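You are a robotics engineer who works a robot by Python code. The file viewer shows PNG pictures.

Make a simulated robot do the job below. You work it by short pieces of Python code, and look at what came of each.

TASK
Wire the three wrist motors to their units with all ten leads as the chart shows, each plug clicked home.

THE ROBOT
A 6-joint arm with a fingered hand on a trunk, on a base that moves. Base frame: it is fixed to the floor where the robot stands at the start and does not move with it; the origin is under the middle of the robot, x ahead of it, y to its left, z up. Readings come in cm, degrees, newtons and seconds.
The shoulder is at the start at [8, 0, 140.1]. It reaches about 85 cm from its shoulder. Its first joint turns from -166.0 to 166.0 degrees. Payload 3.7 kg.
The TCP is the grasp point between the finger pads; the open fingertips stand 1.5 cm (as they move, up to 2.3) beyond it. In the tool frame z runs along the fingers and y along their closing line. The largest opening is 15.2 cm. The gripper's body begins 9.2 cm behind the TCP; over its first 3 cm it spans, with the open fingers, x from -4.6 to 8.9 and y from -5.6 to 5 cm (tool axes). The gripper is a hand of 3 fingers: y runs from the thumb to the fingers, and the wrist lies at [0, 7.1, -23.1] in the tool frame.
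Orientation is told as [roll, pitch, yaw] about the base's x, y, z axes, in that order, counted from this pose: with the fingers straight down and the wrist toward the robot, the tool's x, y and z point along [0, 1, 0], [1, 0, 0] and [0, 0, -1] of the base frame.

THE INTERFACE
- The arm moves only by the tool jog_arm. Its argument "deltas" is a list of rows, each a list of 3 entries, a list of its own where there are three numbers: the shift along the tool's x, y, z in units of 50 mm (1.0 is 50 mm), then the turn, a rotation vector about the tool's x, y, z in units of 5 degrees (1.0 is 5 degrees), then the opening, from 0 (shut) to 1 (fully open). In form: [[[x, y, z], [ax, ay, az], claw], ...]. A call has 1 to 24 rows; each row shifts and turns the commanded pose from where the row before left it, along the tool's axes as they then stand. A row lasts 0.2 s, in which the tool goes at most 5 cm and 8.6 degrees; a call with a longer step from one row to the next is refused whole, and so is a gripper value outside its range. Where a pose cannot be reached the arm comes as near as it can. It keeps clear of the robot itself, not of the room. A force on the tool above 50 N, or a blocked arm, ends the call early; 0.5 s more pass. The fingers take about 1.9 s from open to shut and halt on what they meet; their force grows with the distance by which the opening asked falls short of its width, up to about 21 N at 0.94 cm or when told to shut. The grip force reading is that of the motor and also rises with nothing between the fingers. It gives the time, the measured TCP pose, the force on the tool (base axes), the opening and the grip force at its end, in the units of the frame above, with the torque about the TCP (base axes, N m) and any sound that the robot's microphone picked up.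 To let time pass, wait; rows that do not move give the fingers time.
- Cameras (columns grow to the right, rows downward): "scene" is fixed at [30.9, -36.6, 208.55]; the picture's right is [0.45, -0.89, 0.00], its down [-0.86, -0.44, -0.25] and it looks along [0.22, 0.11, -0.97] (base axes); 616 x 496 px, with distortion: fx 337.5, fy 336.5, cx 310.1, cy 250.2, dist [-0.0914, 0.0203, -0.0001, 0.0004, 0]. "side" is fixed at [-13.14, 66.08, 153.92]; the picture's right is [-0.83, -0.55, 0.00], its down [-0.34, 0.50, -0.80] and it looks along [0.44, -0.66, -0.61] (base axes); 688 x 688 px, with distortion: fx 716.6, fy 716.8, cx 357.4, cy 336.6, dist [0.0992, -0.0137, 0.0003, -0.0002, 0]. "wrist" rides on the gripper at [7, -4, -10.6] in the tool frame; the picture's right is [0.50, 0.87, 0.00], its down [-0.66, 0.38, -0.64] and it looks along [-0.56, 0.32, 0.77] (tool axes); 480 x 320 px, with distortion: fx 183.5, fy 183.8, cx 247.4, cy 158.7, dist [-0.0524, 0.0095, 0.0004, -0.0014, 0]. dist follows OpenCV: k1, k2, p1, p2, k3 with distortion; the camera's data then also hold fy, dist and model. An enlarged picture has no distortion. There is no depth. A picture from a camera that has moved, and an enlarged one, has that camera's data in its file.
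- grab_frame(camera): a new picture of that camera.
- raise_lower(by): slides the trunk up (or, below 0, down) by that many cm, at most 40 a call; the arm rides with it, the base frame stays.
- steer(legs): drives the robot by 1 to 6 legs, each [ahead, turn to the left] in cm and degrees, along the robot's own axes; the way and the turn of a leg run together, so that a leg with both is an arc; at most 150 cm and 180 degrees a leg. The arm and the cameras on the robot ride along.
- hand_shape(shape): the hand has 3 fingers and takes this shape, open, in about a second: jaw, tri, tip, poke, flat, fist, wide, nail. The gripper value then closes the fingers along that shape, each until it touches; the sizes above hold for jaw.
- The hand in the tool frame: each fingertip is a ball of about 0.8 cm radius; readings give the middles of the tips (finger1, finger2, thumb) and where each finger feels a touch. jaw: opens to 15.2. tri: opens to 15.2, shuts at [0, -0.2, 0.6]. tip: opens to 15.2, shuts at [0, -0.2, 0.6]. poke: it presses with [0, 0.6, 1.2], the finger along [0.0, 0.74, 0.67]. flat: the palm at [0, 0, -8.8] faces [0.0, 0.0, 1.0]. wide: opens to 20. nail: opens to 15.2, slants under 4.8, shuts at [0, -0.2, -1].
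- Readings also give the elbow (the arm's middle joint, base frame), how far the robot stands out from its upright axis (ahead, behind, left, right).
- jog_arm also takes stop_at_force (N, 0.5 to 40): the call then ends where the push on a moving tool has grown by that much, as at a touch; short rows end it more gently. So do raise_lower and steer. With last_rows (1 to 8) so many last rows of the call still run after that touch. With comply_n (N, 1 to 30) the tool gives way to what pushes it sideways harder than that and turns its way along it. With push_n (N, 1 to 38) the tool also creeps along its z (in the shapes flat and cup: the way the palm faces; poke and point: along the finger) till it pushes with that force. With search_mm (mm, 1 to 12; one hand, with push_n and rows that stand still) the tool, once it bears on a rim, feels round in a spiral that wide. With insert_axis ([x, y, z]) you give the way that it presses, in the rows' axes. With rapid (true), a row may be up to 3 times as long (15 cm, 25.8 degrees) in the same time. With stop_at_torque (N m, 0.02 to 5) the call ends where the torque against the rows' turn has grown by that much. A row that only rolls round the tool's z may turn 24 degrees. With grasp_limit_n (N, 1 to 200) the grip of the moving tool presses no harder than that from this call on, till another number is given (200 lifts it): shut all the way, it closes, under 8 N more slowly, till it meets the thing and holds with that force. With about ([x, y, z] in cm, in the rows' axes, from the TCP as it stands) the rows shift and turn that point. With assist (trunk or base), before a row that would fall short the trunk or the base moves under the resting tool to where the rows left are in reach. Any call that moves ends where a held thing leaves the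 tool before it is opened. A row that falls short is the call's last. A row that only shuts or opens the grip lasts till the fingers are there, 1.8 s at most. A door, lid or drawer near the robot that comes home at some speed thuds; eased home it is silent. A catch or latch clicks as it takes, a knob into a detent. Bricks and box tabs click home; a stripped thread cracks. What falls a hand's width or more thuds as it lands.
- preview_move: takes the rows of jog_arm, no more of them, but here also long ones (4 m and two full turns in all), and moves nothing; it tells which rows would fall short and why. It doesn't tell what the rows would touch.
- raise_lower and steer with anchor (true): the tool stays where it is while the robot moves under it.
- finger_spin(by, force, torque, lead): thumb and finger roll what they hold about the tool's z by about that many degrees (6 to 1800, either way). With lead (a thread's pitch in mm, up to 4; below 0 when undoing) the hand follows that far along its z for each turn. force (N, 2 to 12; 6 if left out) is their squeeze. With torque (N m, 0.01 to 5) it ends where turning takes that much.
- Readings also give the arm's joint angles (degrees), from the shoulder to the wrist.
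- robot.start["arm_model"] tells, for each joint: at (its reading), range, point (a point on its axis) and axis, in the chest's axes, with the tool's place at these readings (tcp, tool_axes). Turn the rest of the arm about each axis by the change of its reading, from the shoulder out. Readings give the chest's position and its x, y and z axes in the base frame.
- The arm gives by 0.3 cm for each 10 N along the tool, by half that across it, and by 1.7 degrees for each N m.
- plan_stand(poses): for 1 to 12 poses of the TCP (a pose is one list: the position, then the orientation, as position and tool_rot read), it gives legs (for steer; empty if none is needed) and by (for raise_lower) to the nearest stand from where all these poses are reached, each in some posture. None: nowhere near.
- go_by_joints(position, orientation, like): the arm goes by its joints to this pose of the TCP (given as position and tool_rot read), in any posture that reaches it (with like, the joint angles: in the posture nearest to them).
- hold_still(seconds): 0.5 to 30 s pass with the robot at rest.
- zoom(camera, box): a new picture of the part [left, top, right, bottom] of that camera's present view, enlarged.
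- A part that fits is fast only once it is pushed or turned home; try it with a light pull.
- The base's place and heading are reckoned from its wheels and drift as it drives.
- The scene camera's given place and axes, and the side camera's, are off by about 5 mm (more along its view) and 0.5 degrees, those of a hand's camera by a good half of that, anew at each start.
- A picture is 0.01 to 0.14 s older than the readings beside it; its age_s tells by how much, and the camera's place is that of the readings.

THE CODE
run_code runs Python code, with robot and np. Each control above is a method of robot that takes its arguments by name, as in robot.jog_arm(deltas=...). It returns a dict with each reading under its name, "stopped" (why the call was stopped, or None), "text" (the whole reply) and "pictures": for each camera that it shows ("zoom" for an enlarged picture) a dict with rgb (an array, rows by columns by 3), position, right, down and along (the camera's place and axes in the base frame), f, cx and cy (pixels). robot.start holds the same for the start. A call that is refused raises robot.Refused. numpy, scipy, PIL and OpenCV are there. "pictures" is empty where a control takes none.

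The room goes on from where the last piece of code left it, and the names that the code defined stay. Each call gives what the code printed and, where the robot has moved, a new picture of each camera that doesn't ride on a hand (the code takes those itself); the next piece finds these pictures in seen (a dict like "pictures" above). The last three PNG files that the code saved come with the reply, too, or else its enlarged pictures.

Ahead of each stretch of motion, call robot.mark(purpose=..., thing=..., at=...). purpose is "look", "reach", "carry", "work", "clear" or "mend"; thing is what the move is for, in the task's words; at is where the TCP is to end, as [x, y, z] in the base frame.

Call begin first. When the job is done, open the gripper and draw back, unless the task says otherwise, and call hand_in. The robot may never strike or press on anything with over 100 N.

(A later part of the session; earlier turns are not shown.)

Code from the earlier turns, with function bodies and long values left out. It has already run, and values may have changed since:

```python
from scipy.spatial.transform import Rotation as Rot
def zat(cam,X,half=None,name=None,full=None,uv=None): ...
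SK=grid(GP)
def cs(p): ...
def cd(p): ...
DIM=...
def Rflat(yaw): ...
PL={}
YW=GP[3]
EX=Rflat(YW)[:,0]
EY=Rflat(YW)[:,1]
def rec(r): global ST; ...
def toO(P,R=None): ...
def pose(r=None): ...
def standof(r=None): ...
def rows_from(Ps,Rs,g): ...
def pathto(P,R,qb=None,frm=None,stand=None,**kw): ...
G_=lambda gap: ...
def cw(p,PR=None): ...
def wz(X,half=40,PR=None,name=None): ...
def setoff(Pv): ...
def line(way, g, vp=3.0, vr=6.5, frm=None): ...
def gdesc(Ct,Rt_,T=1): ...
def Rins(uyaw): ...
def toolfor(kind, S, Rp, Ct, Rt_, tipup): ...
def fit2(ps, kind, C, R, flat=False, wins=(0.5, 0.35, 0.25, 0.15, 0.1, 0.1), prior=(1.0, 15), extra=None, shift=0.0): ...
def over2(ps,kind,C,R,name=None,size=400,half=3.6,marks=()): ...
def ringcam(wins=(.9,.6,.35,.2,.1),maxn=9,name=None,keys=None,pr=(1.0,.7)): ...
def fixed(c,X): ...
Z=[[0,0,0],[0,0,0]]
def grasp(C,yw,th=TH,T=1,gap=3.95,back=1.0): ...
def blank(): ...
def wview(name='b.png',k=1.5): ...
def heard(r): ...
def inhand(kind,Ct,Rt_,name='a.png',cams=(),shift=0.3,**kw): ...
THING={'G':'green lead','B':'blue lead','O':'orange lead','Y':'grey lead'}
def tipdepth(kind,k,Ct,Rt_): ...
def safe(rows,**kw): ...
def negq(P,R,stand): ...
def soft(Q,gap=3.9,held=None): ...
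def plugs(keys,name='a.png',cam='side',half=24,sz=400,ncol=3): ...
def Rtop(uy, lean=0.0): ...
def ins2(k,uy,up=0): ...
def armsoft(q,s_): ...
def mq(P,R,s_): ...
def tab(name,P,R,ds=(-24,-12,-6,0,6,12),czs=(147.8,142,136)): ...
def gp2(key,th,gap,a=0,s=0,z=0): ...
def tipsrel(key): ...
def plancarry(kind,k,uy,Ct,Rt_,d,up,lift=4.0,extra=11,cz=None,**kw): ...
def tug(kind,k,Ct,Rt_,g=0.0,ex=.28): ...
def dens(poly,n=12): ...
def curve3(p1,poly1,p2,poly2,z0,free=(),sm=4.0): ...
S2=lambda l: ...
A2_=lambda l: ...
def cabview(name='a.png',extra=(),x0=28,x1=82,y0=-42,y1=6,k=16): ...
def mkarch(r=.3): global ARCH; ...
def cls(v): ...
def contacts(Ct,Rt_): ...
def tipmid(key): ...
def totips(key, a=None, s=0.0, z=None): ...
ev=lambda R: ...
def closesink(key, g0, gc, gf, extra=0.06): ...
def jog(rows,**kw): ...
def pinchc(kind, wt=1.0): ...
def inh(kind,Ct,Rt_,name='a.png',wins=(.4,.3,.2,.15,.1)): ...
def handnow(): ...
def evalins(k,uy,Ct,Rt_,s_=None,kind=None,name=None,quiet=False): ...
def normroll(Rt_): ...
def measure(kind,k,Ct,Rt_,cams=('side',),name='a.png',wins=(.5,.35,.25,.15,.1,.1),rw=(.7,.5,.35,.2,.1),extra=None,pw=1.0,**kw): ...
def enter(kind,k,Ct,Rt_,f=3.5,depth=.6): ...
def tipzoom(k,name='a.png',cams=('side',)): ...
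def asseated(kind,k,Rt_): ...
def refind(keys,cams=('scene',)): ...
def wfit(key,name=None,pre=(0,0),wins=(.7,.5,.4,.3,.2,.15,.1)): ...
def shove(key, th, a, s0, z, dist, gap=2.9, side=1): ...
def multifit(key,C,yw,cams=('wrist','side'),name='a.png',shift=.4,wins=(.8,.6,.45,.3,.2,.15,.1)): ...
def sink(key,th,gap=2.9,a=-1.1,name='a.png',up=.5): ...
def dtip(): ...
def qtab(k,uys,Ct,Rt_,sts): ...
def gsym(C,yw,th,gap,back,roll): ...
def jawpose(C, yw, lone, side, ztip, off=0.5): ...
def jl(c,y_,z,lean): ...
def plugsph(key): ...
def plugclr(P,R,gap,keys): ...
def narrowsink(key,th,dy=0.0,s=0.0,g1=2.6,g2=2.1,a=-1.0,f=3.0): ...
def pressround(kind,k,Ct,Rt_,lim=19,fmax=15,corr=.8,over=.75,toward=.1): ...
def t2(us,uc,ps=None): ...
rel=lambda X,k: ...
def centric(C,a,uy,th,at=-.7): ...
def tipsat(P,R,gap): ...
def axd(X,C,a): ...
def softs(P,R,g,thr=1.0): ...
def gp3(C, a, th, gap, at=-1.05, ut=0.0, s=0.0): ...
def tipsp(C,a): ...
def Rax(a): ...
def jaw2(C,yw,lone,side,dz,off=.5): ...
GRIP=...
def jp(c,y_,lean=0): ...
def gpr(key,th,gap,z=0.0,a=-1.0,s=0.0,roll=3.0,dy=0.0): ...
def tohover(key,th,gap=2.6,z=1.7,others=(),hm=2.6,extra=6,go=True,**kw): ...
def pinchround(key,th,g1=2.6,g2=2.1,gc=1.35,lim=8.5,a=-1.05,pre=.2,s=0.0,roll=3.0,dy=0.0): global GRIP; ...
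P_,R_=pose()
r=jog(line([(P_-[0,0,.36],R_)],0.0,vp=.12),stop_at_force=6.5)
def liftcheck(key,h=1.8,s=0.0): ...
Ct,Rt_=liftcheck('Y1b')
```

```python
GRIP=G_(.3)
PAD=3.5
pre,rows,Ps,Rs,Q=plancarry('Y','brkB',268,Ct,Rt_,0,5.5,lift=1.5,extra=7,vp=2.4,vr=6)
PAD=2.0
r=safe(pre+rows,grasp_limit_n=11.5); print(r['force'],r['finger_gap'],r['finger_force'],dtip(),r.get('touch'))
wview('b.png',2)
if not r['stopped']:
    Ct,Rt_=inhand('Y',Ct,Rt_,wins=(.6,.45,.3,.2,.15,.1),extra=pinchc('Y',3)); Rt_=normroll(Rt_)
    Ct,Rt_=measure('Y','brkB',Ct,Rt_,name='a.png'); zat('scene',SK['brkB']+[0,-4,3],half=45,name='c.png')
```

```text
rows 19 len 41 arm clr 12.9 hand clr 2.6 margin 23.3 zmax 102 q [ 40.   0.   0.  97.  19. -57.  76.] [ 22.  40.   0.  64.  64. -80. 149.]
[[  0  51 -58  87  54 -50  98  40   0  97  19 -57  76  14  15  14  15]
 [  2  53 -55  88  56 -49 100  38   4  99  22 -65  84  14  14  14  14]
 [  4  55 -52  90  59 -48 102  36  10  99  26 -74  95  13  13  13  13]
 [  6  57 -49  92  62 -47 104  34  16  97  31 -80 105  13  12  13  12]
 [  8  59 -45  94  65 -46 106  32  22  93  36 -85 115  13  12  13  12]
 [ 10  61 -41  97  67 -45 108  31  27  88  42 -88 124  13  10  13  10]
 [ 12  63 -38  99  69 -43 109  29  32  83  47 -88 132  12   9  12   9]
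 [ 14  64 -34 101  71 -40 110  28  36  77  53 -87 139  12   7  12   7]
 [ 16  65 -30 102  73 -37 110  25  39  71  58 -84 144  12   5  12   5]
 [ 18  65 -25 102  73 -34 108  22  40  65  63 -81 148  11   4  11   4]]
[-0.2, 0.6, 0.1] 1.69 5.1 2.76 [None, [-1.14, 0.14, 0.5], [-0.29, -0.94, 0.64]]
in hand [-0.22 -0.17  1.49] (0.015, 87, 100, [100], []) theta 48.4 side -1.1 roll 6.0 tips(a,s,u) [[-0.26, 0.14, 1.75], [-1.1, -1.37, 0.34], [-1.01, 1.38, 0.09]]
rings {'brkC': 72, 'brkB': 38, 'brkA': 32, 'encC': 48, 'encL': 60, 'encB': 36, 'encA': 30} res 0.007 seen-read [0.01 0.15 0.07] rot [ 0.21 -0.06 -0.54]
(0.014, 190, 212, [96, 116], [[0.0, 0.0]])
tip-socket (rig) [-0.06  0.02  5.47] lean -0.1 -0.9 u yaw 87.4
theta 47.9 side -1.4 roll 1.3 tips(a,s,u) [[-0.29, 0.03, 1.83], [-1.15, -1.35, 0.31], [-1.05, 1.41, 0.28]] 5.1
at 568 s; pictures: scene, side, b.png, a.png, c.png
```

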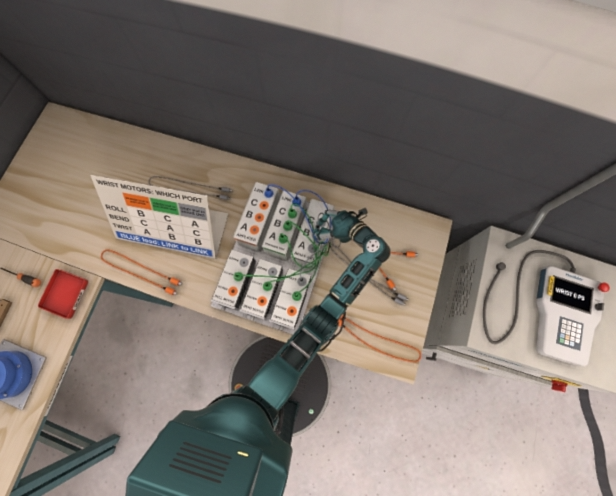

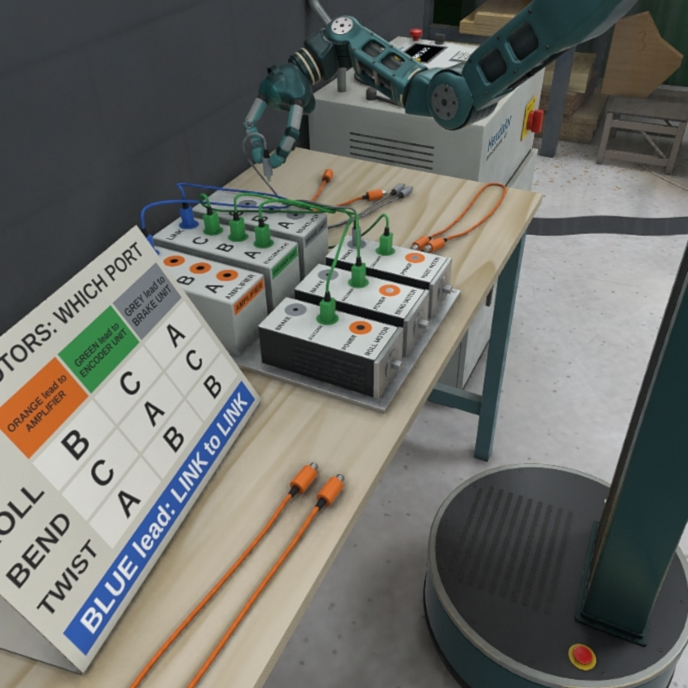

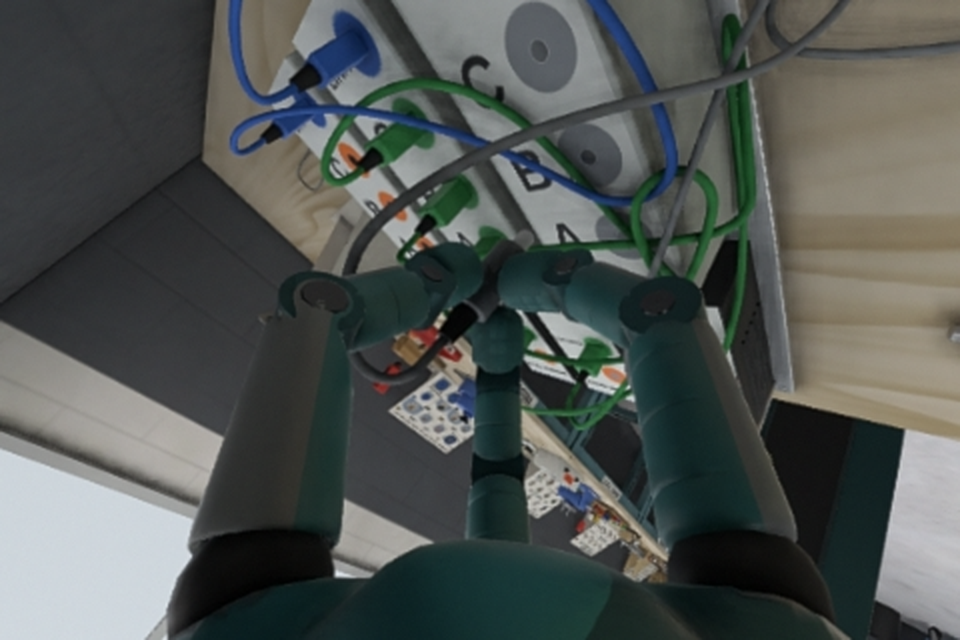

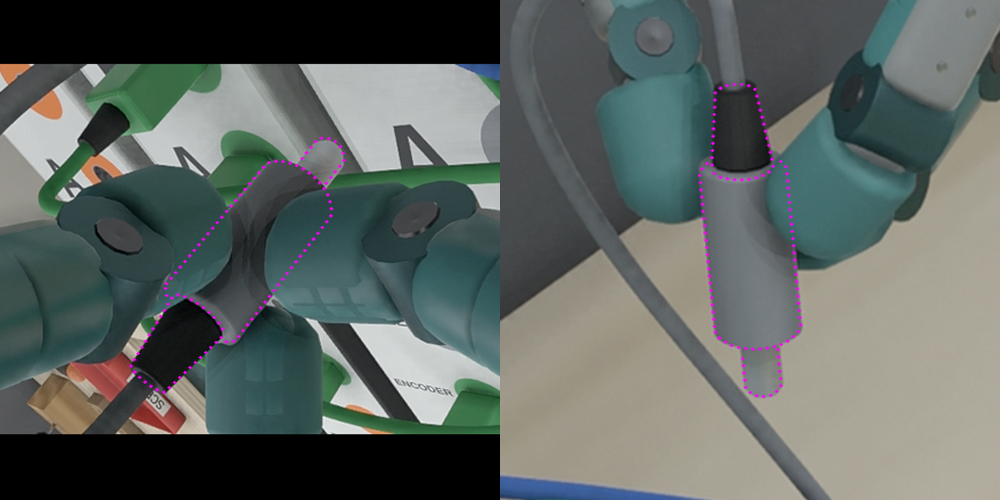

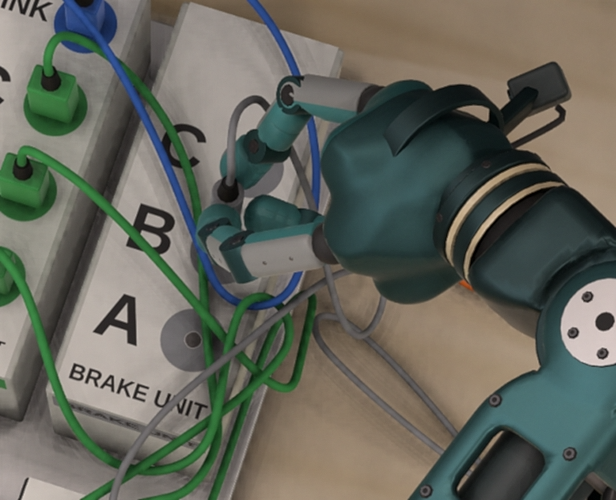

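```python
k='brkB'
robot.mark(purpose='work',thing='grey lead',at=toO(toolfor('Y',SK[k],Rins(YW+268),Ct,Rt_,-1.15)[0]).tolist())
r=jog(line([toolfor('Y',SK[k],Rins(YW+268),Ct,Rt_,h) for h in (2.4,.9,.4)],0.0,vp=[1.1,.5,.25],vr=3)+[Z+[0.0]],stop_at_force=2.5); print(r['force'],dtip(),tipdepth('Y',k,Ct,Rt_))
Ct,Rt_=measure('Y',k,Ct,Rt_,name='a.png',wins=(.35,.25,.15,.1,.1),rw=(.5,.3,.2,.1))
tipzoom(k,'b.png'); wview('c.png',2)
```

```text
[0.4, 0.1, 0.5] 2.76 [0.24 0.18 0.43]
rings {'brkC': 63, 'brkB': 18, 'encC': 24, 'encL': 61, 'encB': 38} res 0.005 seen-read [-0.09 -0.12 -0.  ] rot [ 0.13  0.14 -0.62]
(0.016, 149, 192, [102, 90], [[0.0, 0.0]])
tip-socket (rig) [ 0.24 -0.11  0.5 ] lean 0.6 -0.5 u yaw 87.8
theta 47.1 side -1.9 roll 1.8 tips(a,s,u) [[-0.2, -0.05, 1.7], [-1.09, -1.43, 0.2], [-0.97, 1.32, 0.14]] 5.4
at 571 s; pictures: scene, side, a.png, b.png, c.png
```

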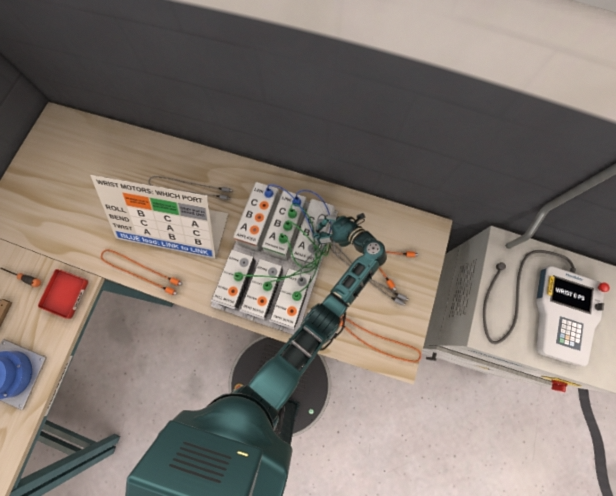

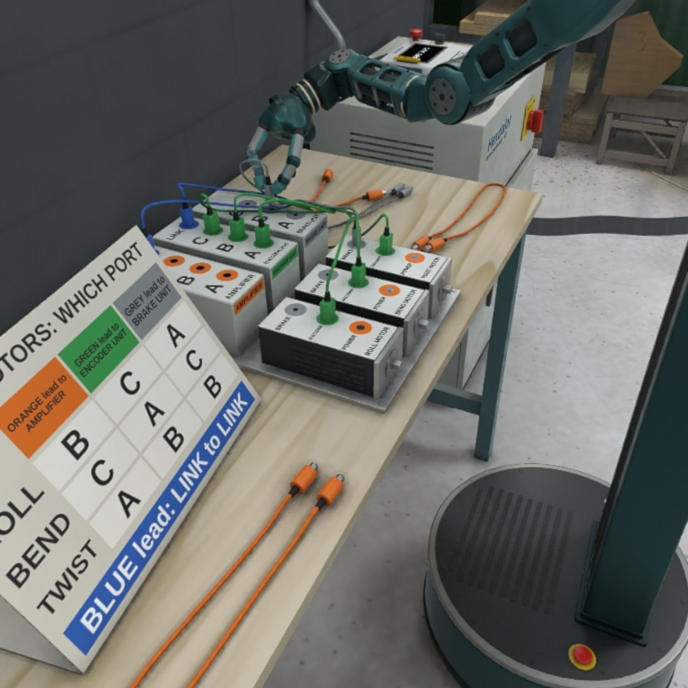

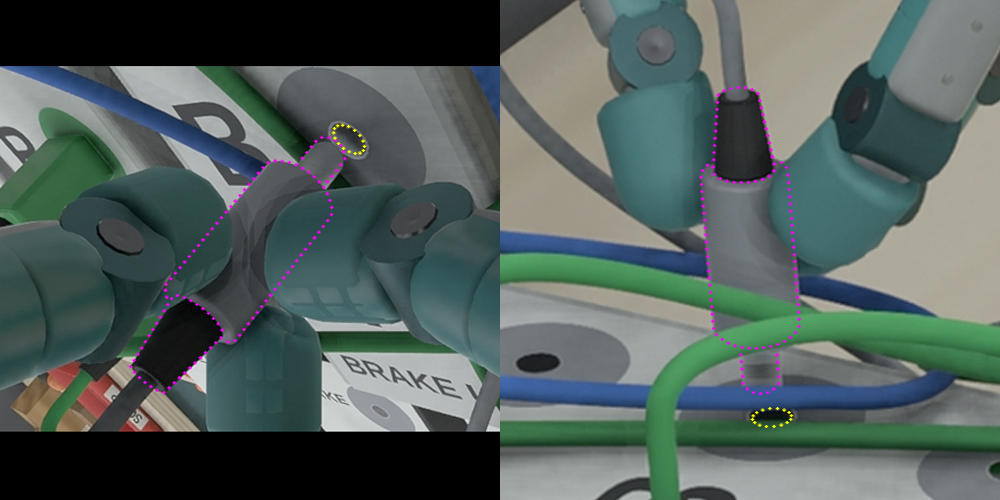

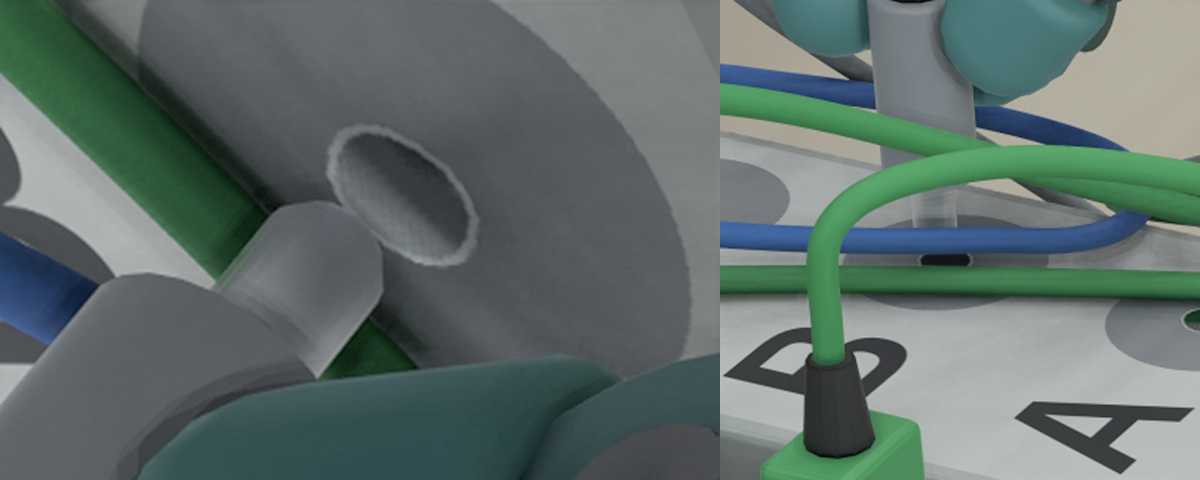

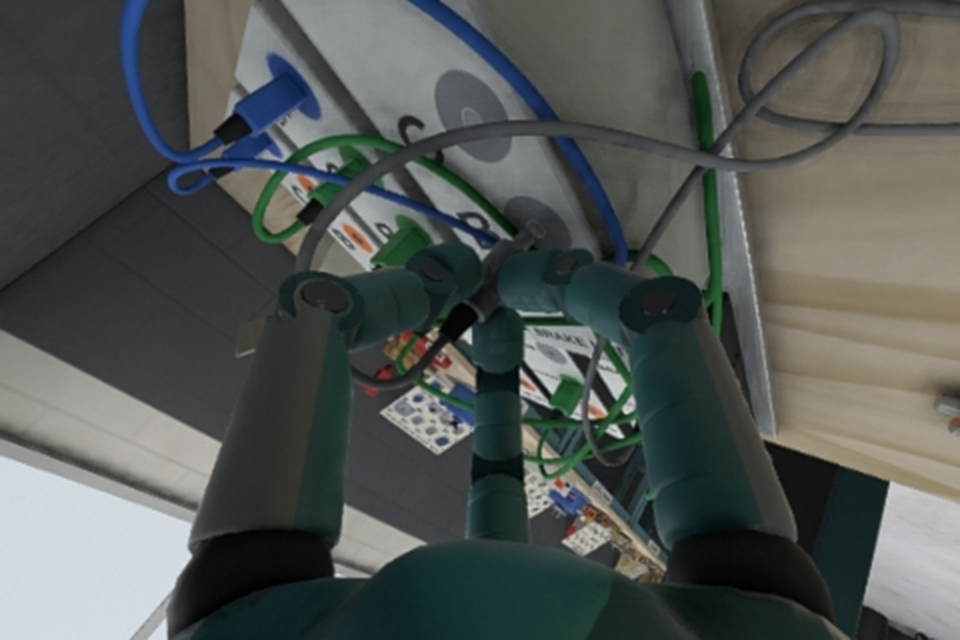

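```python
def nudge2(kind,k,Ct,Rt_,h,vp=.14,**kw):
    e=tipdepth(kind,k,Ct,Rt_); P_,R_=pose(); d=-(EX*e[0]+EY*e[1])
    return jog(line([(P_+d+[0,0,h-e[2]],R_)],0.0,vp=vp)+[Z+[0.0]],**kw)
r=nudge2('Y',k,Ct,Rt_,.15,stop_at_force=2.5,grasp_limit_n=9.5); print(r['force'],tipdepth('Y',k,Ct,Rt_),r['finger_force'])
Pv,Rv,pc=ringcam(wins=(.3,.2,.1)); setoff(Pv); print(tipdepth('Y',k,Ct,Rt_))
tipzoom(k,'b.png')
```

```text
[0.2, -0.1, -1.0] [-0.22  0.08  0.2 ] 4.1
rings {'brkC': 63, 'brkB': 21, 'encC': 25, 'encL': 60, 'encB': 38} res 0.006 seen-read [ 0.15  0.05 -0.09] rot [ 0.16  0.11 -0.58]
[-0.07  0.11  0.1 ]
at 572 s; pictures: scene, side, b.png
```

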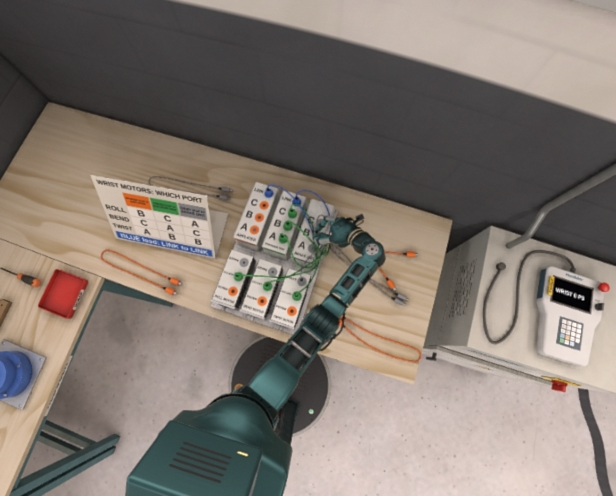

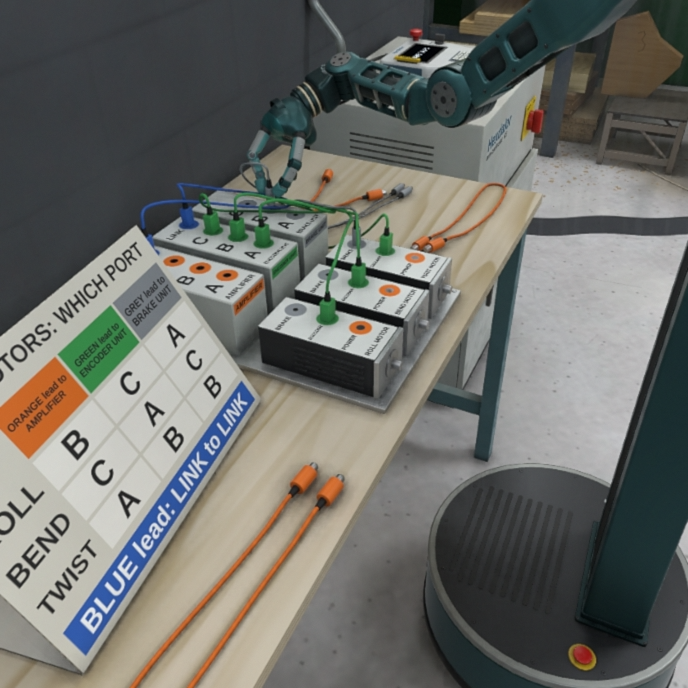

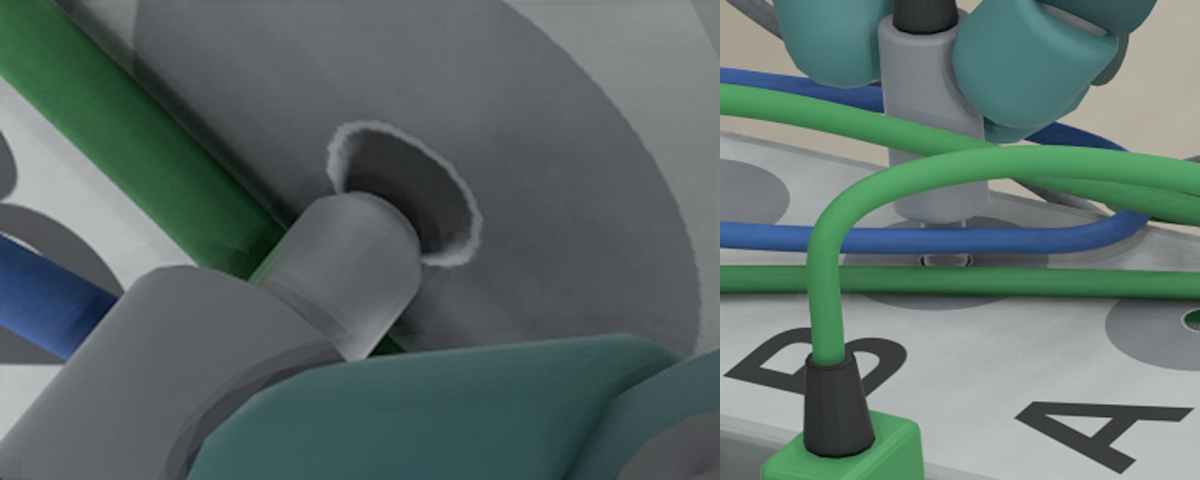

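```python
e=tipdepth('Y',k,Ct,Rt_); P_,R_=pose(); d=-(EX*e[0]+EY*e[1])*.8
r=jog(line([(P_+d-[0,0,.1],R_),(P_+d-[0,0,1.25],R_)],0.0,vp=[.15,.12]),stop_at_force=6.0); print(r['force'],r['finger_force'],dtip(),heard(r),r.get('touch'))
Pv,Rv,pc=ringcam(wins=(.3,.2,.1)); setoff(Pv); print(tipdepth('Y',k,Ct,Rt_))
tipzoom(k,'b.png')
def plugnow(kind,k,C,R,name='a.png',cams=('side',),wins=(.35,.25,.15,.1)):
    ps=[cw(wz(C,half=55))]+[fixed(c,C) for c in cams]
    Pv,Rv,pc=ringcam(wins=(.3,.2,.1)); setoff(Pv); ps[0]=cw(wz(C,half=55))
    C2,R2,q=fit2(ps,kind,C,R,wins=wins,shift=.05); D=DIM[kind]; over2(ps,kind,C2,R2,name,size=500,half=4)
    print('tip',rel(C2+R2[:,0]*(D['L']/2+D['Lt']),k),'foot',rel(C2+R2[:,0]*D['L']/2,k),'lean',np.degrees(-R2[:,0]@Rflat(YW))[:2].round(1),q); return C2,R2
P_,R_=pose(); C2,R2=plugnow('Y',k,P_+R_@Ct+[0,0,.15],R_@Rt_)
```

```text
STOPPED: stopped in row 7: the force on the tool changed by as much as was aske
[-0.3, -1.8, 1.9] 9.6 2.61 [] [[0.04, 0.33, 0.88], [-0.99, 0.16, 0.48], [-0.37, -1.03, 0.6]]
rings {'brkC': 63, 'brkB': 19, 'encC': 24, 'encL': 60, 'encB': 37} res 0.005 seen-read [-0.06 -0.13  0.11] rot [ 0.15  0.16 -0.51]
[ 0.08 -0.11 -0.08]
rings {'brkC': 63, 'brkB': 18, 'encC': 24, 'encL': 60, 'encB': 37} res 0.006 seen-read [-0.  0. -0.] rot [ 0.14  0.12 -0.52]
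tip [ 0.11 -0.09 -0.01] foot [ 0.09 -0.1   1.14] lean [-1.  -0.7] (0.013, 141, 167, [90, 77], [[-0.03, 0.01]])
at 574 s; pictures: scene, side, b.png, a.png
```

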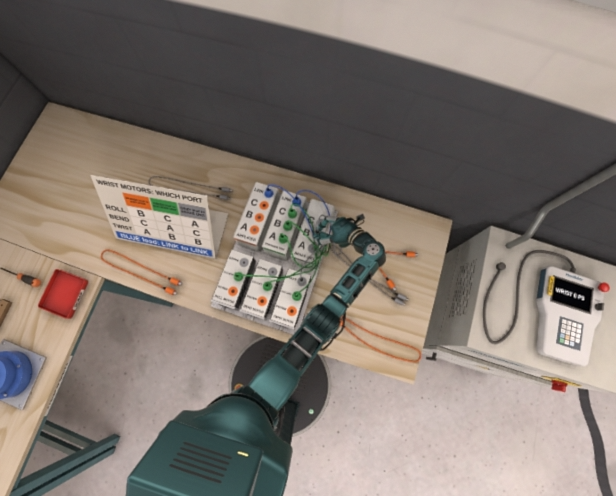

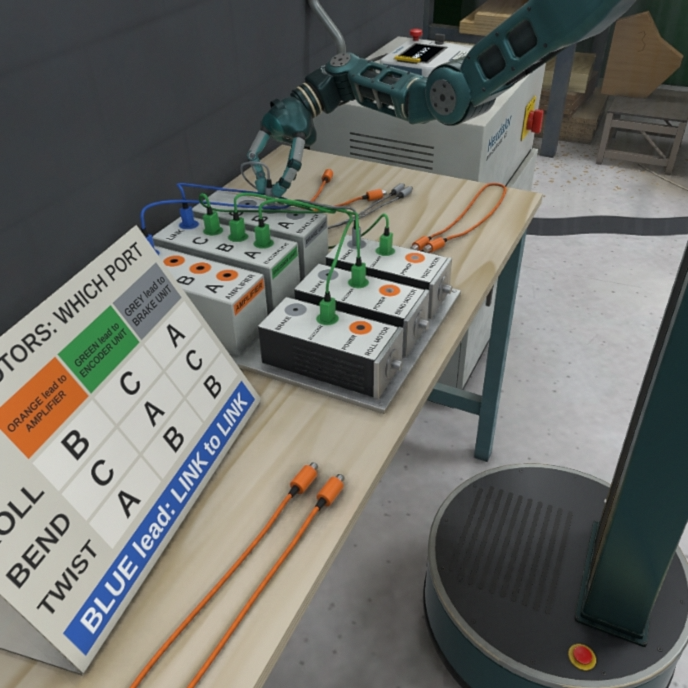

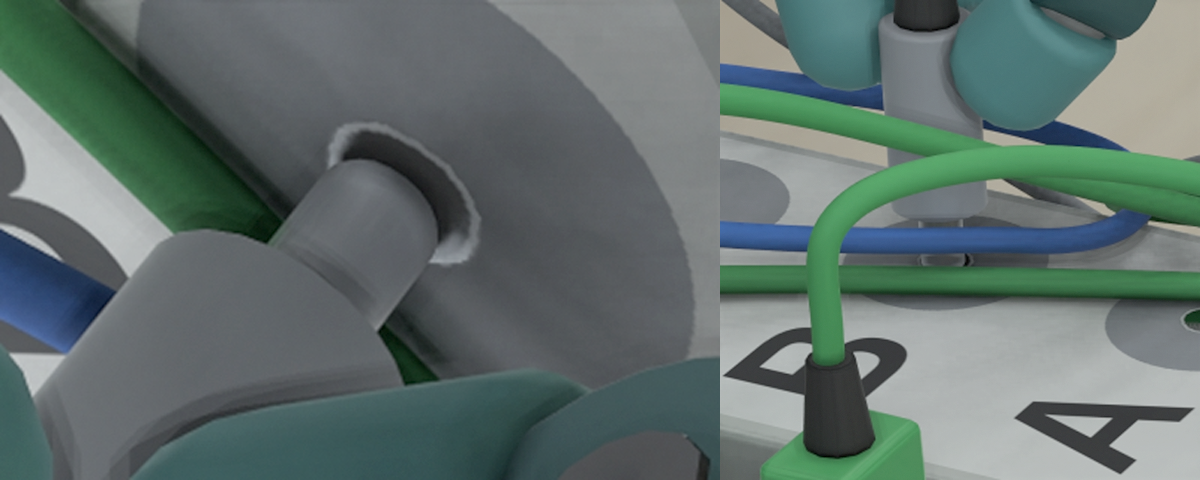

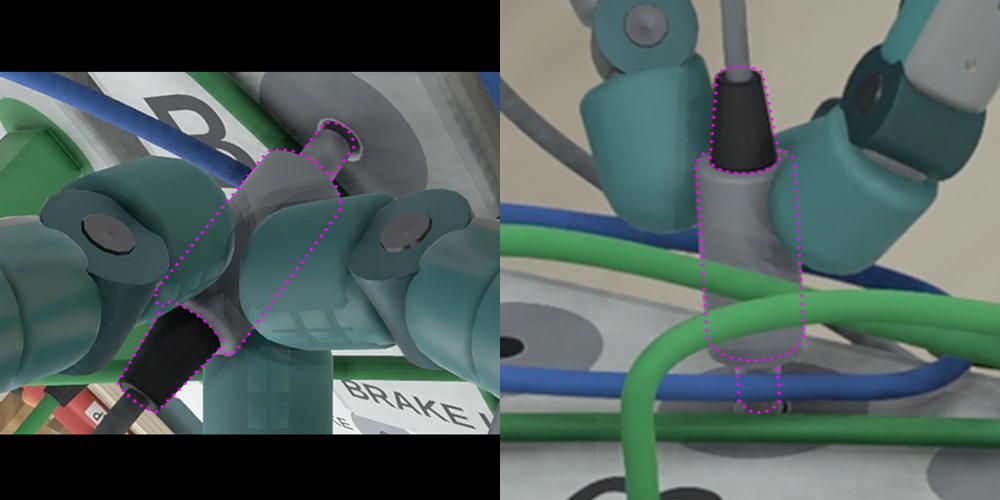

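```python
P_,R_=pose(); d=-EY*.14-EX*.06
r=jog(line([(P_+d+[0,0,.03],R_),(P_+d-[0,0,1.1],R_)],0.0,vp=[.1,.12]),stop_at_force=5.0); print(r['force'],r['finger_force'],dtip(),heard(r),r.get('touch'))
Pv,Rv,pc=ringcam(wins=(.3,.2,.1)); setoff(Pv); print(tipdepth('Y',k,Ct,Rt_))
tipzoom(k,'b.png'); zat('side',SK[k]+[0,0,2.2],half=24,name='a.png')
```

```text
STOPPED: stopped in row 11: the force on the tool changed by as much as was ask
[0.8, 0.4, 3.1] 9.8 2.59 [] [[0.06, 0.12, 0.96], [-0.92, 0.23, 0.5], [-0.32, -1.0, 0.63]]
rings {'brkC': 64, 'brkB': 12, 'encC': 27, 'encL': 60, 'encB': 37} res 0.006 seen-read [ 0.06 -0.03 -0.13] rot [ 0.06 -0.07 -0.37]
[-0.02 -0.29 -0.64]
at 577 s; pictures: scene, side, b.png, a.png
```

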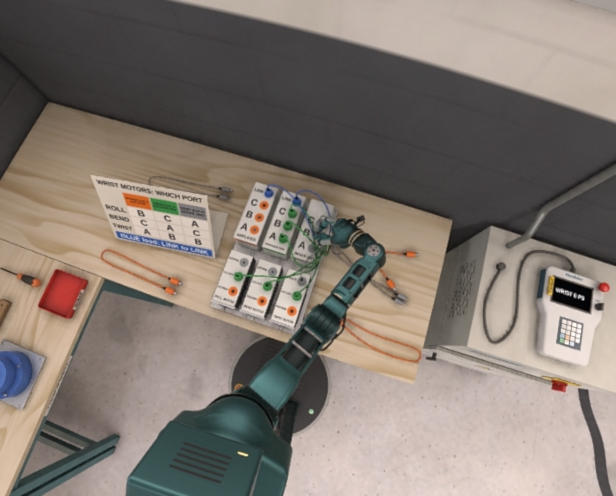

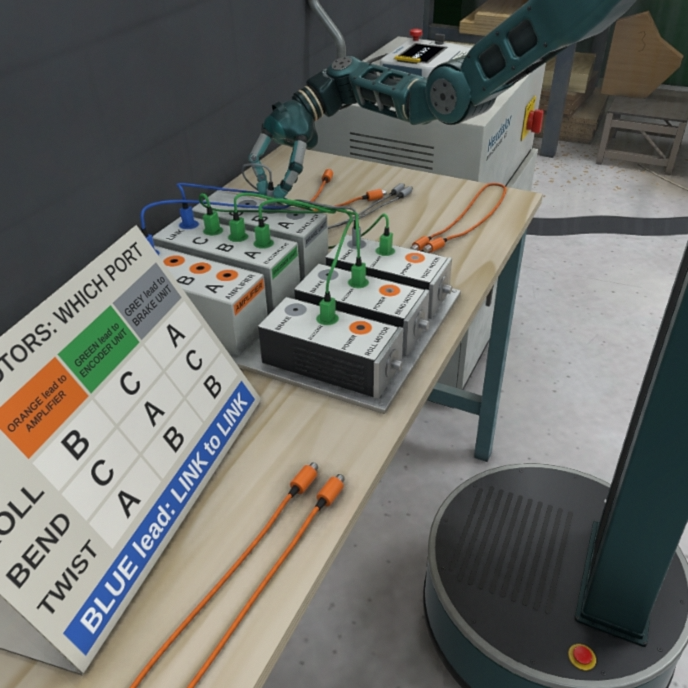

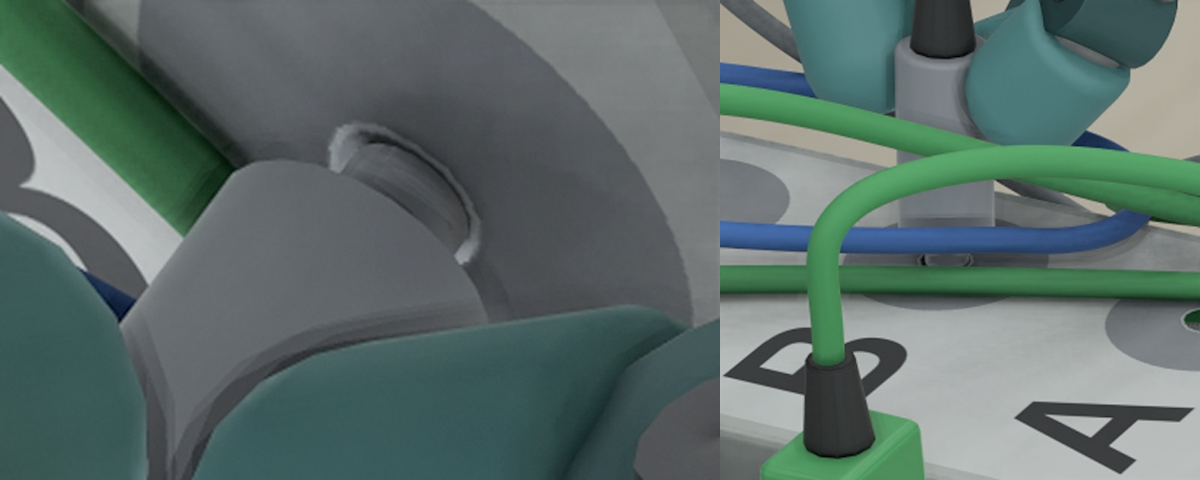

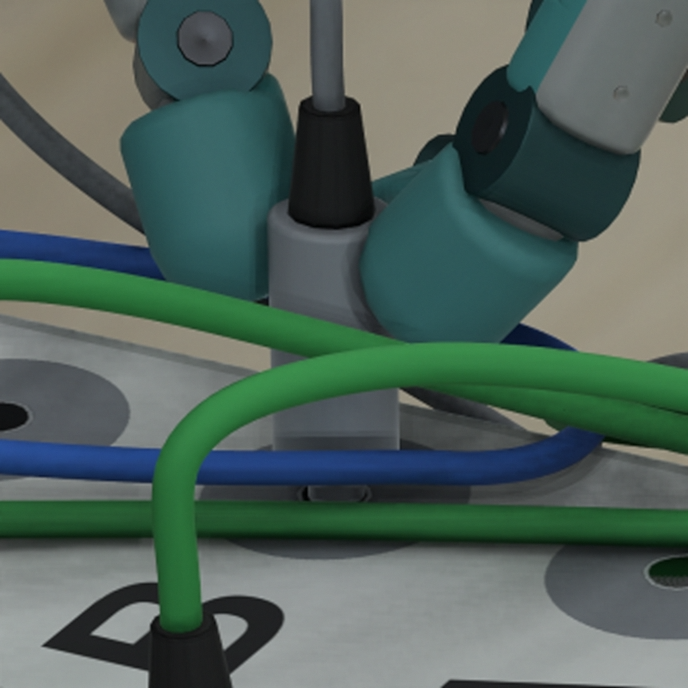

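```python
def footgap(kind,k,g0,name='a.png',cams=('side',),lean=(0,0)):
    # plug on the socket's axis: fits depth and lean only
    D=DIM[kind]; Pv,Rv,pc=ringcam(wins=(.3,.2,.1)); setoff(Pv)
    C=SK[k]+[0,0,g0+D['L']/2]; ps=[cw(wz(C,half=55))]+[fixed(c,C) for c in cams]
    def ex(C,R):
        X=C+R[:,0]*((C[2]-SK[k][2]+.2)/-R[2,0]); return (X-SK[k])[:2]/.015
    C2,R2,q=fit2(ps,kind,C,Rax(np.array([-lean[0],-lean[1]+1e-3,-1.])@Rflat(YW).T),wins=(.35,.25,.15,.1),shift=.08,extra=ex); over2(ps,kind,C2,R2,name,size=500,half=4)
    print('foot',rel(C2+R2[:,0]*D['L']/2,k),'lean',np.degrees(-R2[:,0]@Rflat(YW))[:2].round(1),q,'tips',rel(pose()[0]+np.array(ST['fingertips'])@pose()[1].T,k).tolist()); return C2,R2
C2,R2=footgap('Y',k,.55)
P_,R_=pose()
r=jog(line([(P_-[0,0,.5],R_)],0.0,vp=.1),stop_at_force=5.0); print(r['force'],r['finger_force'],dtip(),heard(r),r.get('touch'))
C2,R2=footgap('Y',k,.4); tipzoom(k,'b.png')
```

```text
rings {'brkC': 64, 'brkB': 13, 'encC': 27, 'encL': 60, 'encB': 36} res 0.006 seen-read [-0.  0. -0.] rot [ 0.05 -0.07 -0.37]
foot [ 0.   -0.1   0.55] lean [ 0.4 -7.3] (0.015, 131, 159, [82, 77], [[-0.0, 0.07]]) tips [[-0.1, -1.66, 2.66], [-1.41, -0.57, 3.15], [1.16, -0.4, 3.02]]
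STOPPED: stopped in row 5: the force on the tool changed by as much as was aske
[1.6, -0.1, 2.8] 9.7 2.59 [] [[0.17, 0.22, 1.03], [-1.04, 0.23, 0.45], [-0.29, -0.98, 0.63]]
rings {'brkC': 64, 'brkB': 11, 'encC': 27, 'encL': 60, 'encB': 36} res 0.004 seen-read [-0.   -0.   -0.01] rot [ 0.25  0.15 -0.39]
foot [-0.06  0.03  0.36] lean [-6.5  2.8] (0.021, 116, 148, [86, 62], [[0.01, 0.03]]) tips [[-0.23, -1.72, 2.54], [-1.44, -0.53, 3.11], [1.14, -0.36, 2.99]]
at 579 s; pictures: scene, side, a.png, b.png
```

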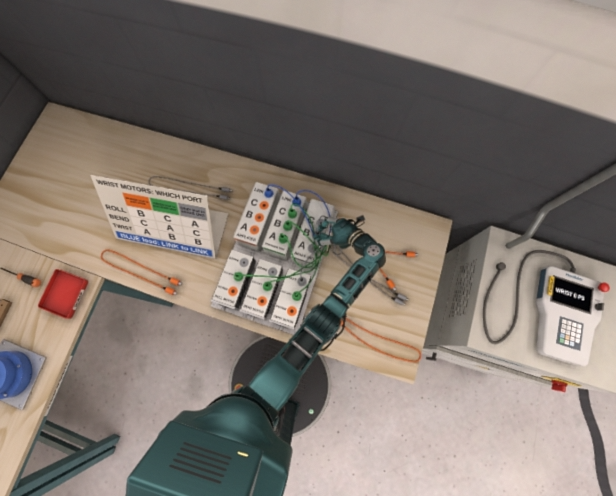

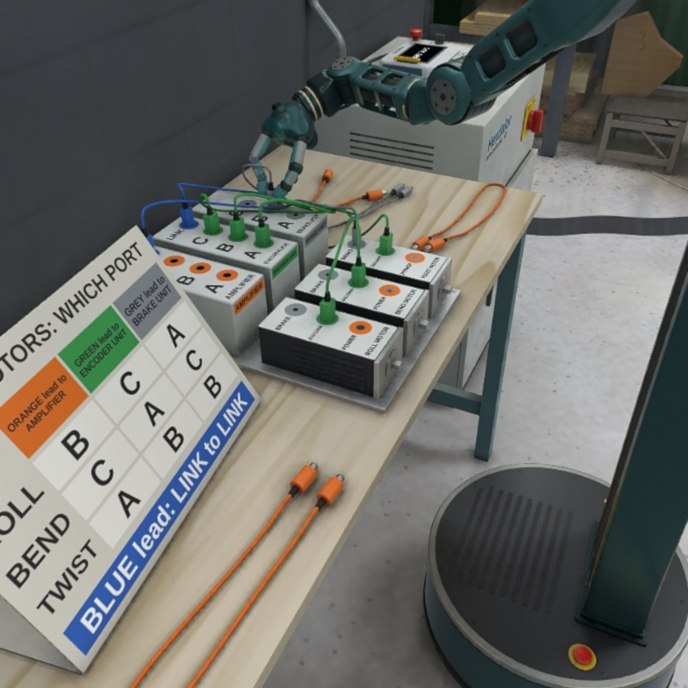

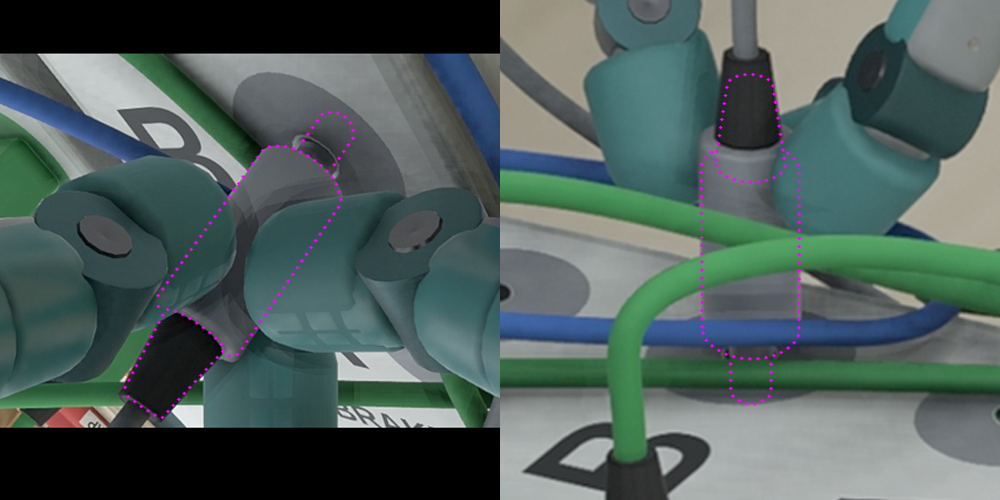

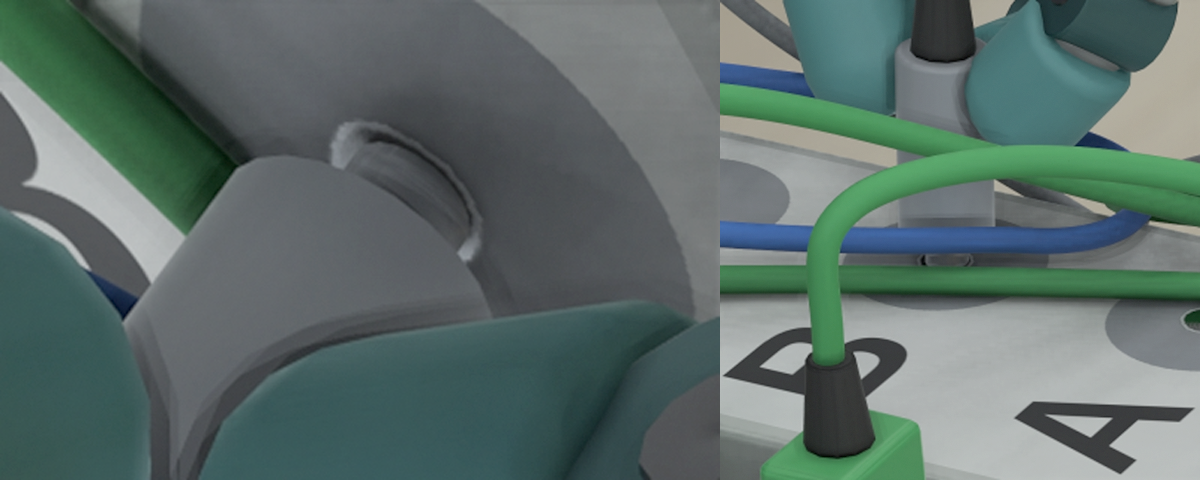

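```python
C=SK[k]+[0,0,2.15]; psd=cd(zat('side',C,half=24)); psc=cs(zat('scene',C,half=16)); pw_=cw(wz(C,half=55))
def exk(C,R):
    X=C+R[:,0]*((C[2]-SK[k][2]+.2)/-R[2,0]); return (X-SK[k])[:2]/.015
C2,R2,q=fit2([psd,psc,pw_],'Y',C,Rax(np.array([0,.05,-1.])@Rflat(YW).T),wins=(.35,.25,.15,.1),shift=.06,extra=exk); over2([psd,psc,pw_],'Y',C2,R2,'a.png',size=500,half=4)
print('foot',rel(C2+R2[:,0]*1.6,k),'lean',np.degrees(-R2[:,0]@Rflat(YW))[:2].round(1),q)
P_,R_=pose(); Ct2,Rt2=R_.T@(C2-P_),normroll(R_.T@R2); print(gdesc(Ct2,Rt2),contacts(Ct2,Rt2))
```

```text
foot [-0.03 -0.06  0.54] lean [-1.7 -4.1] (0.013, 185, 213, [75, 63, 75], [[-0.03, -0.0], [0.02, -0.03]])
theta 51.7 side -2.8 roll 2.2 tips(a,s,u) [[-0.53, -0.08, 1.52], [-1.05, -1.32, 0.34], [-0.83, 1.24, 0.08]] [([0.04, -0.18, 0.72], 76), ([-1.09, -0.76, 0.28], 20), ([-0.85, 0.65, 0.15], 13)]
at 579 s; pictures: a.png
```

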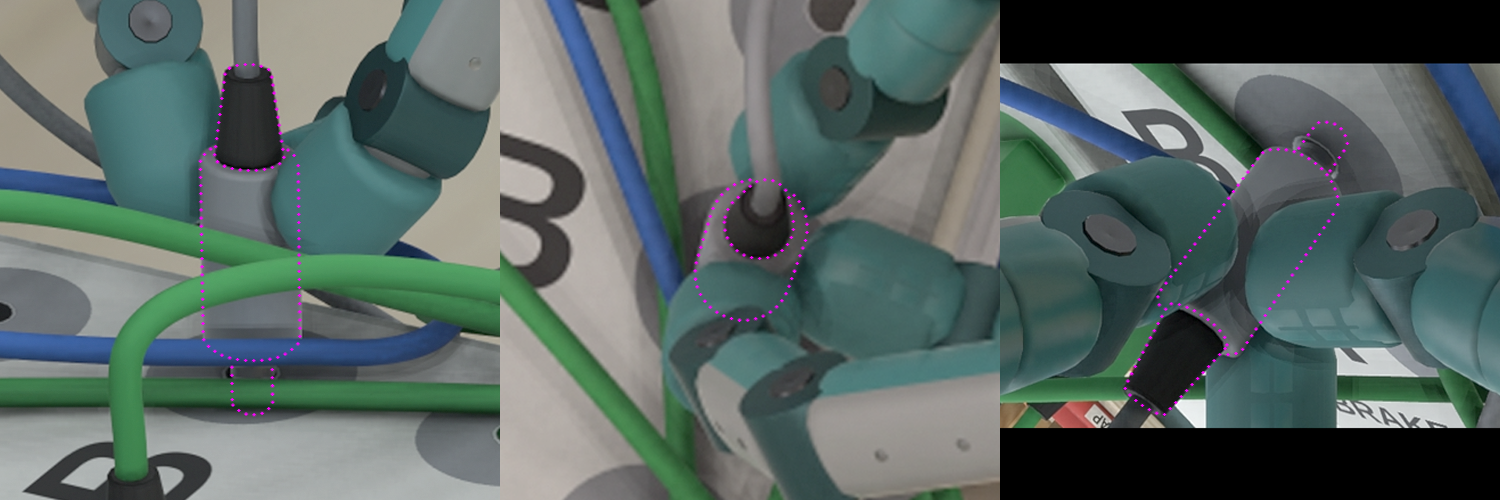

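```python
P_,R_=pose(); d=EY*.2+EX*.08
r=jog(line([(P_+d-[0,0,.3],R_),(P_+d+EY*.08-[0,0,1.2],R_)],0.0,vp=[.2,.17]),stop_at_force=13.5,grasp_limit_n=16); print(r['force'],r['finger_force'],dtip(),heard(r),r.get('touch'))
tipzoom(k,'b.png'); zat('side',SK[k]+[0,0,2.2],half=24,name='a.png')
```

```text
[0.7, -4.8, 9.3] 15.6 2.15 [] [None, [-1.07, 0.14, 1.12], [-0.24, -0.96, 0.73]]
at 580 s; pictures: scene, side, b.png, a.png
```

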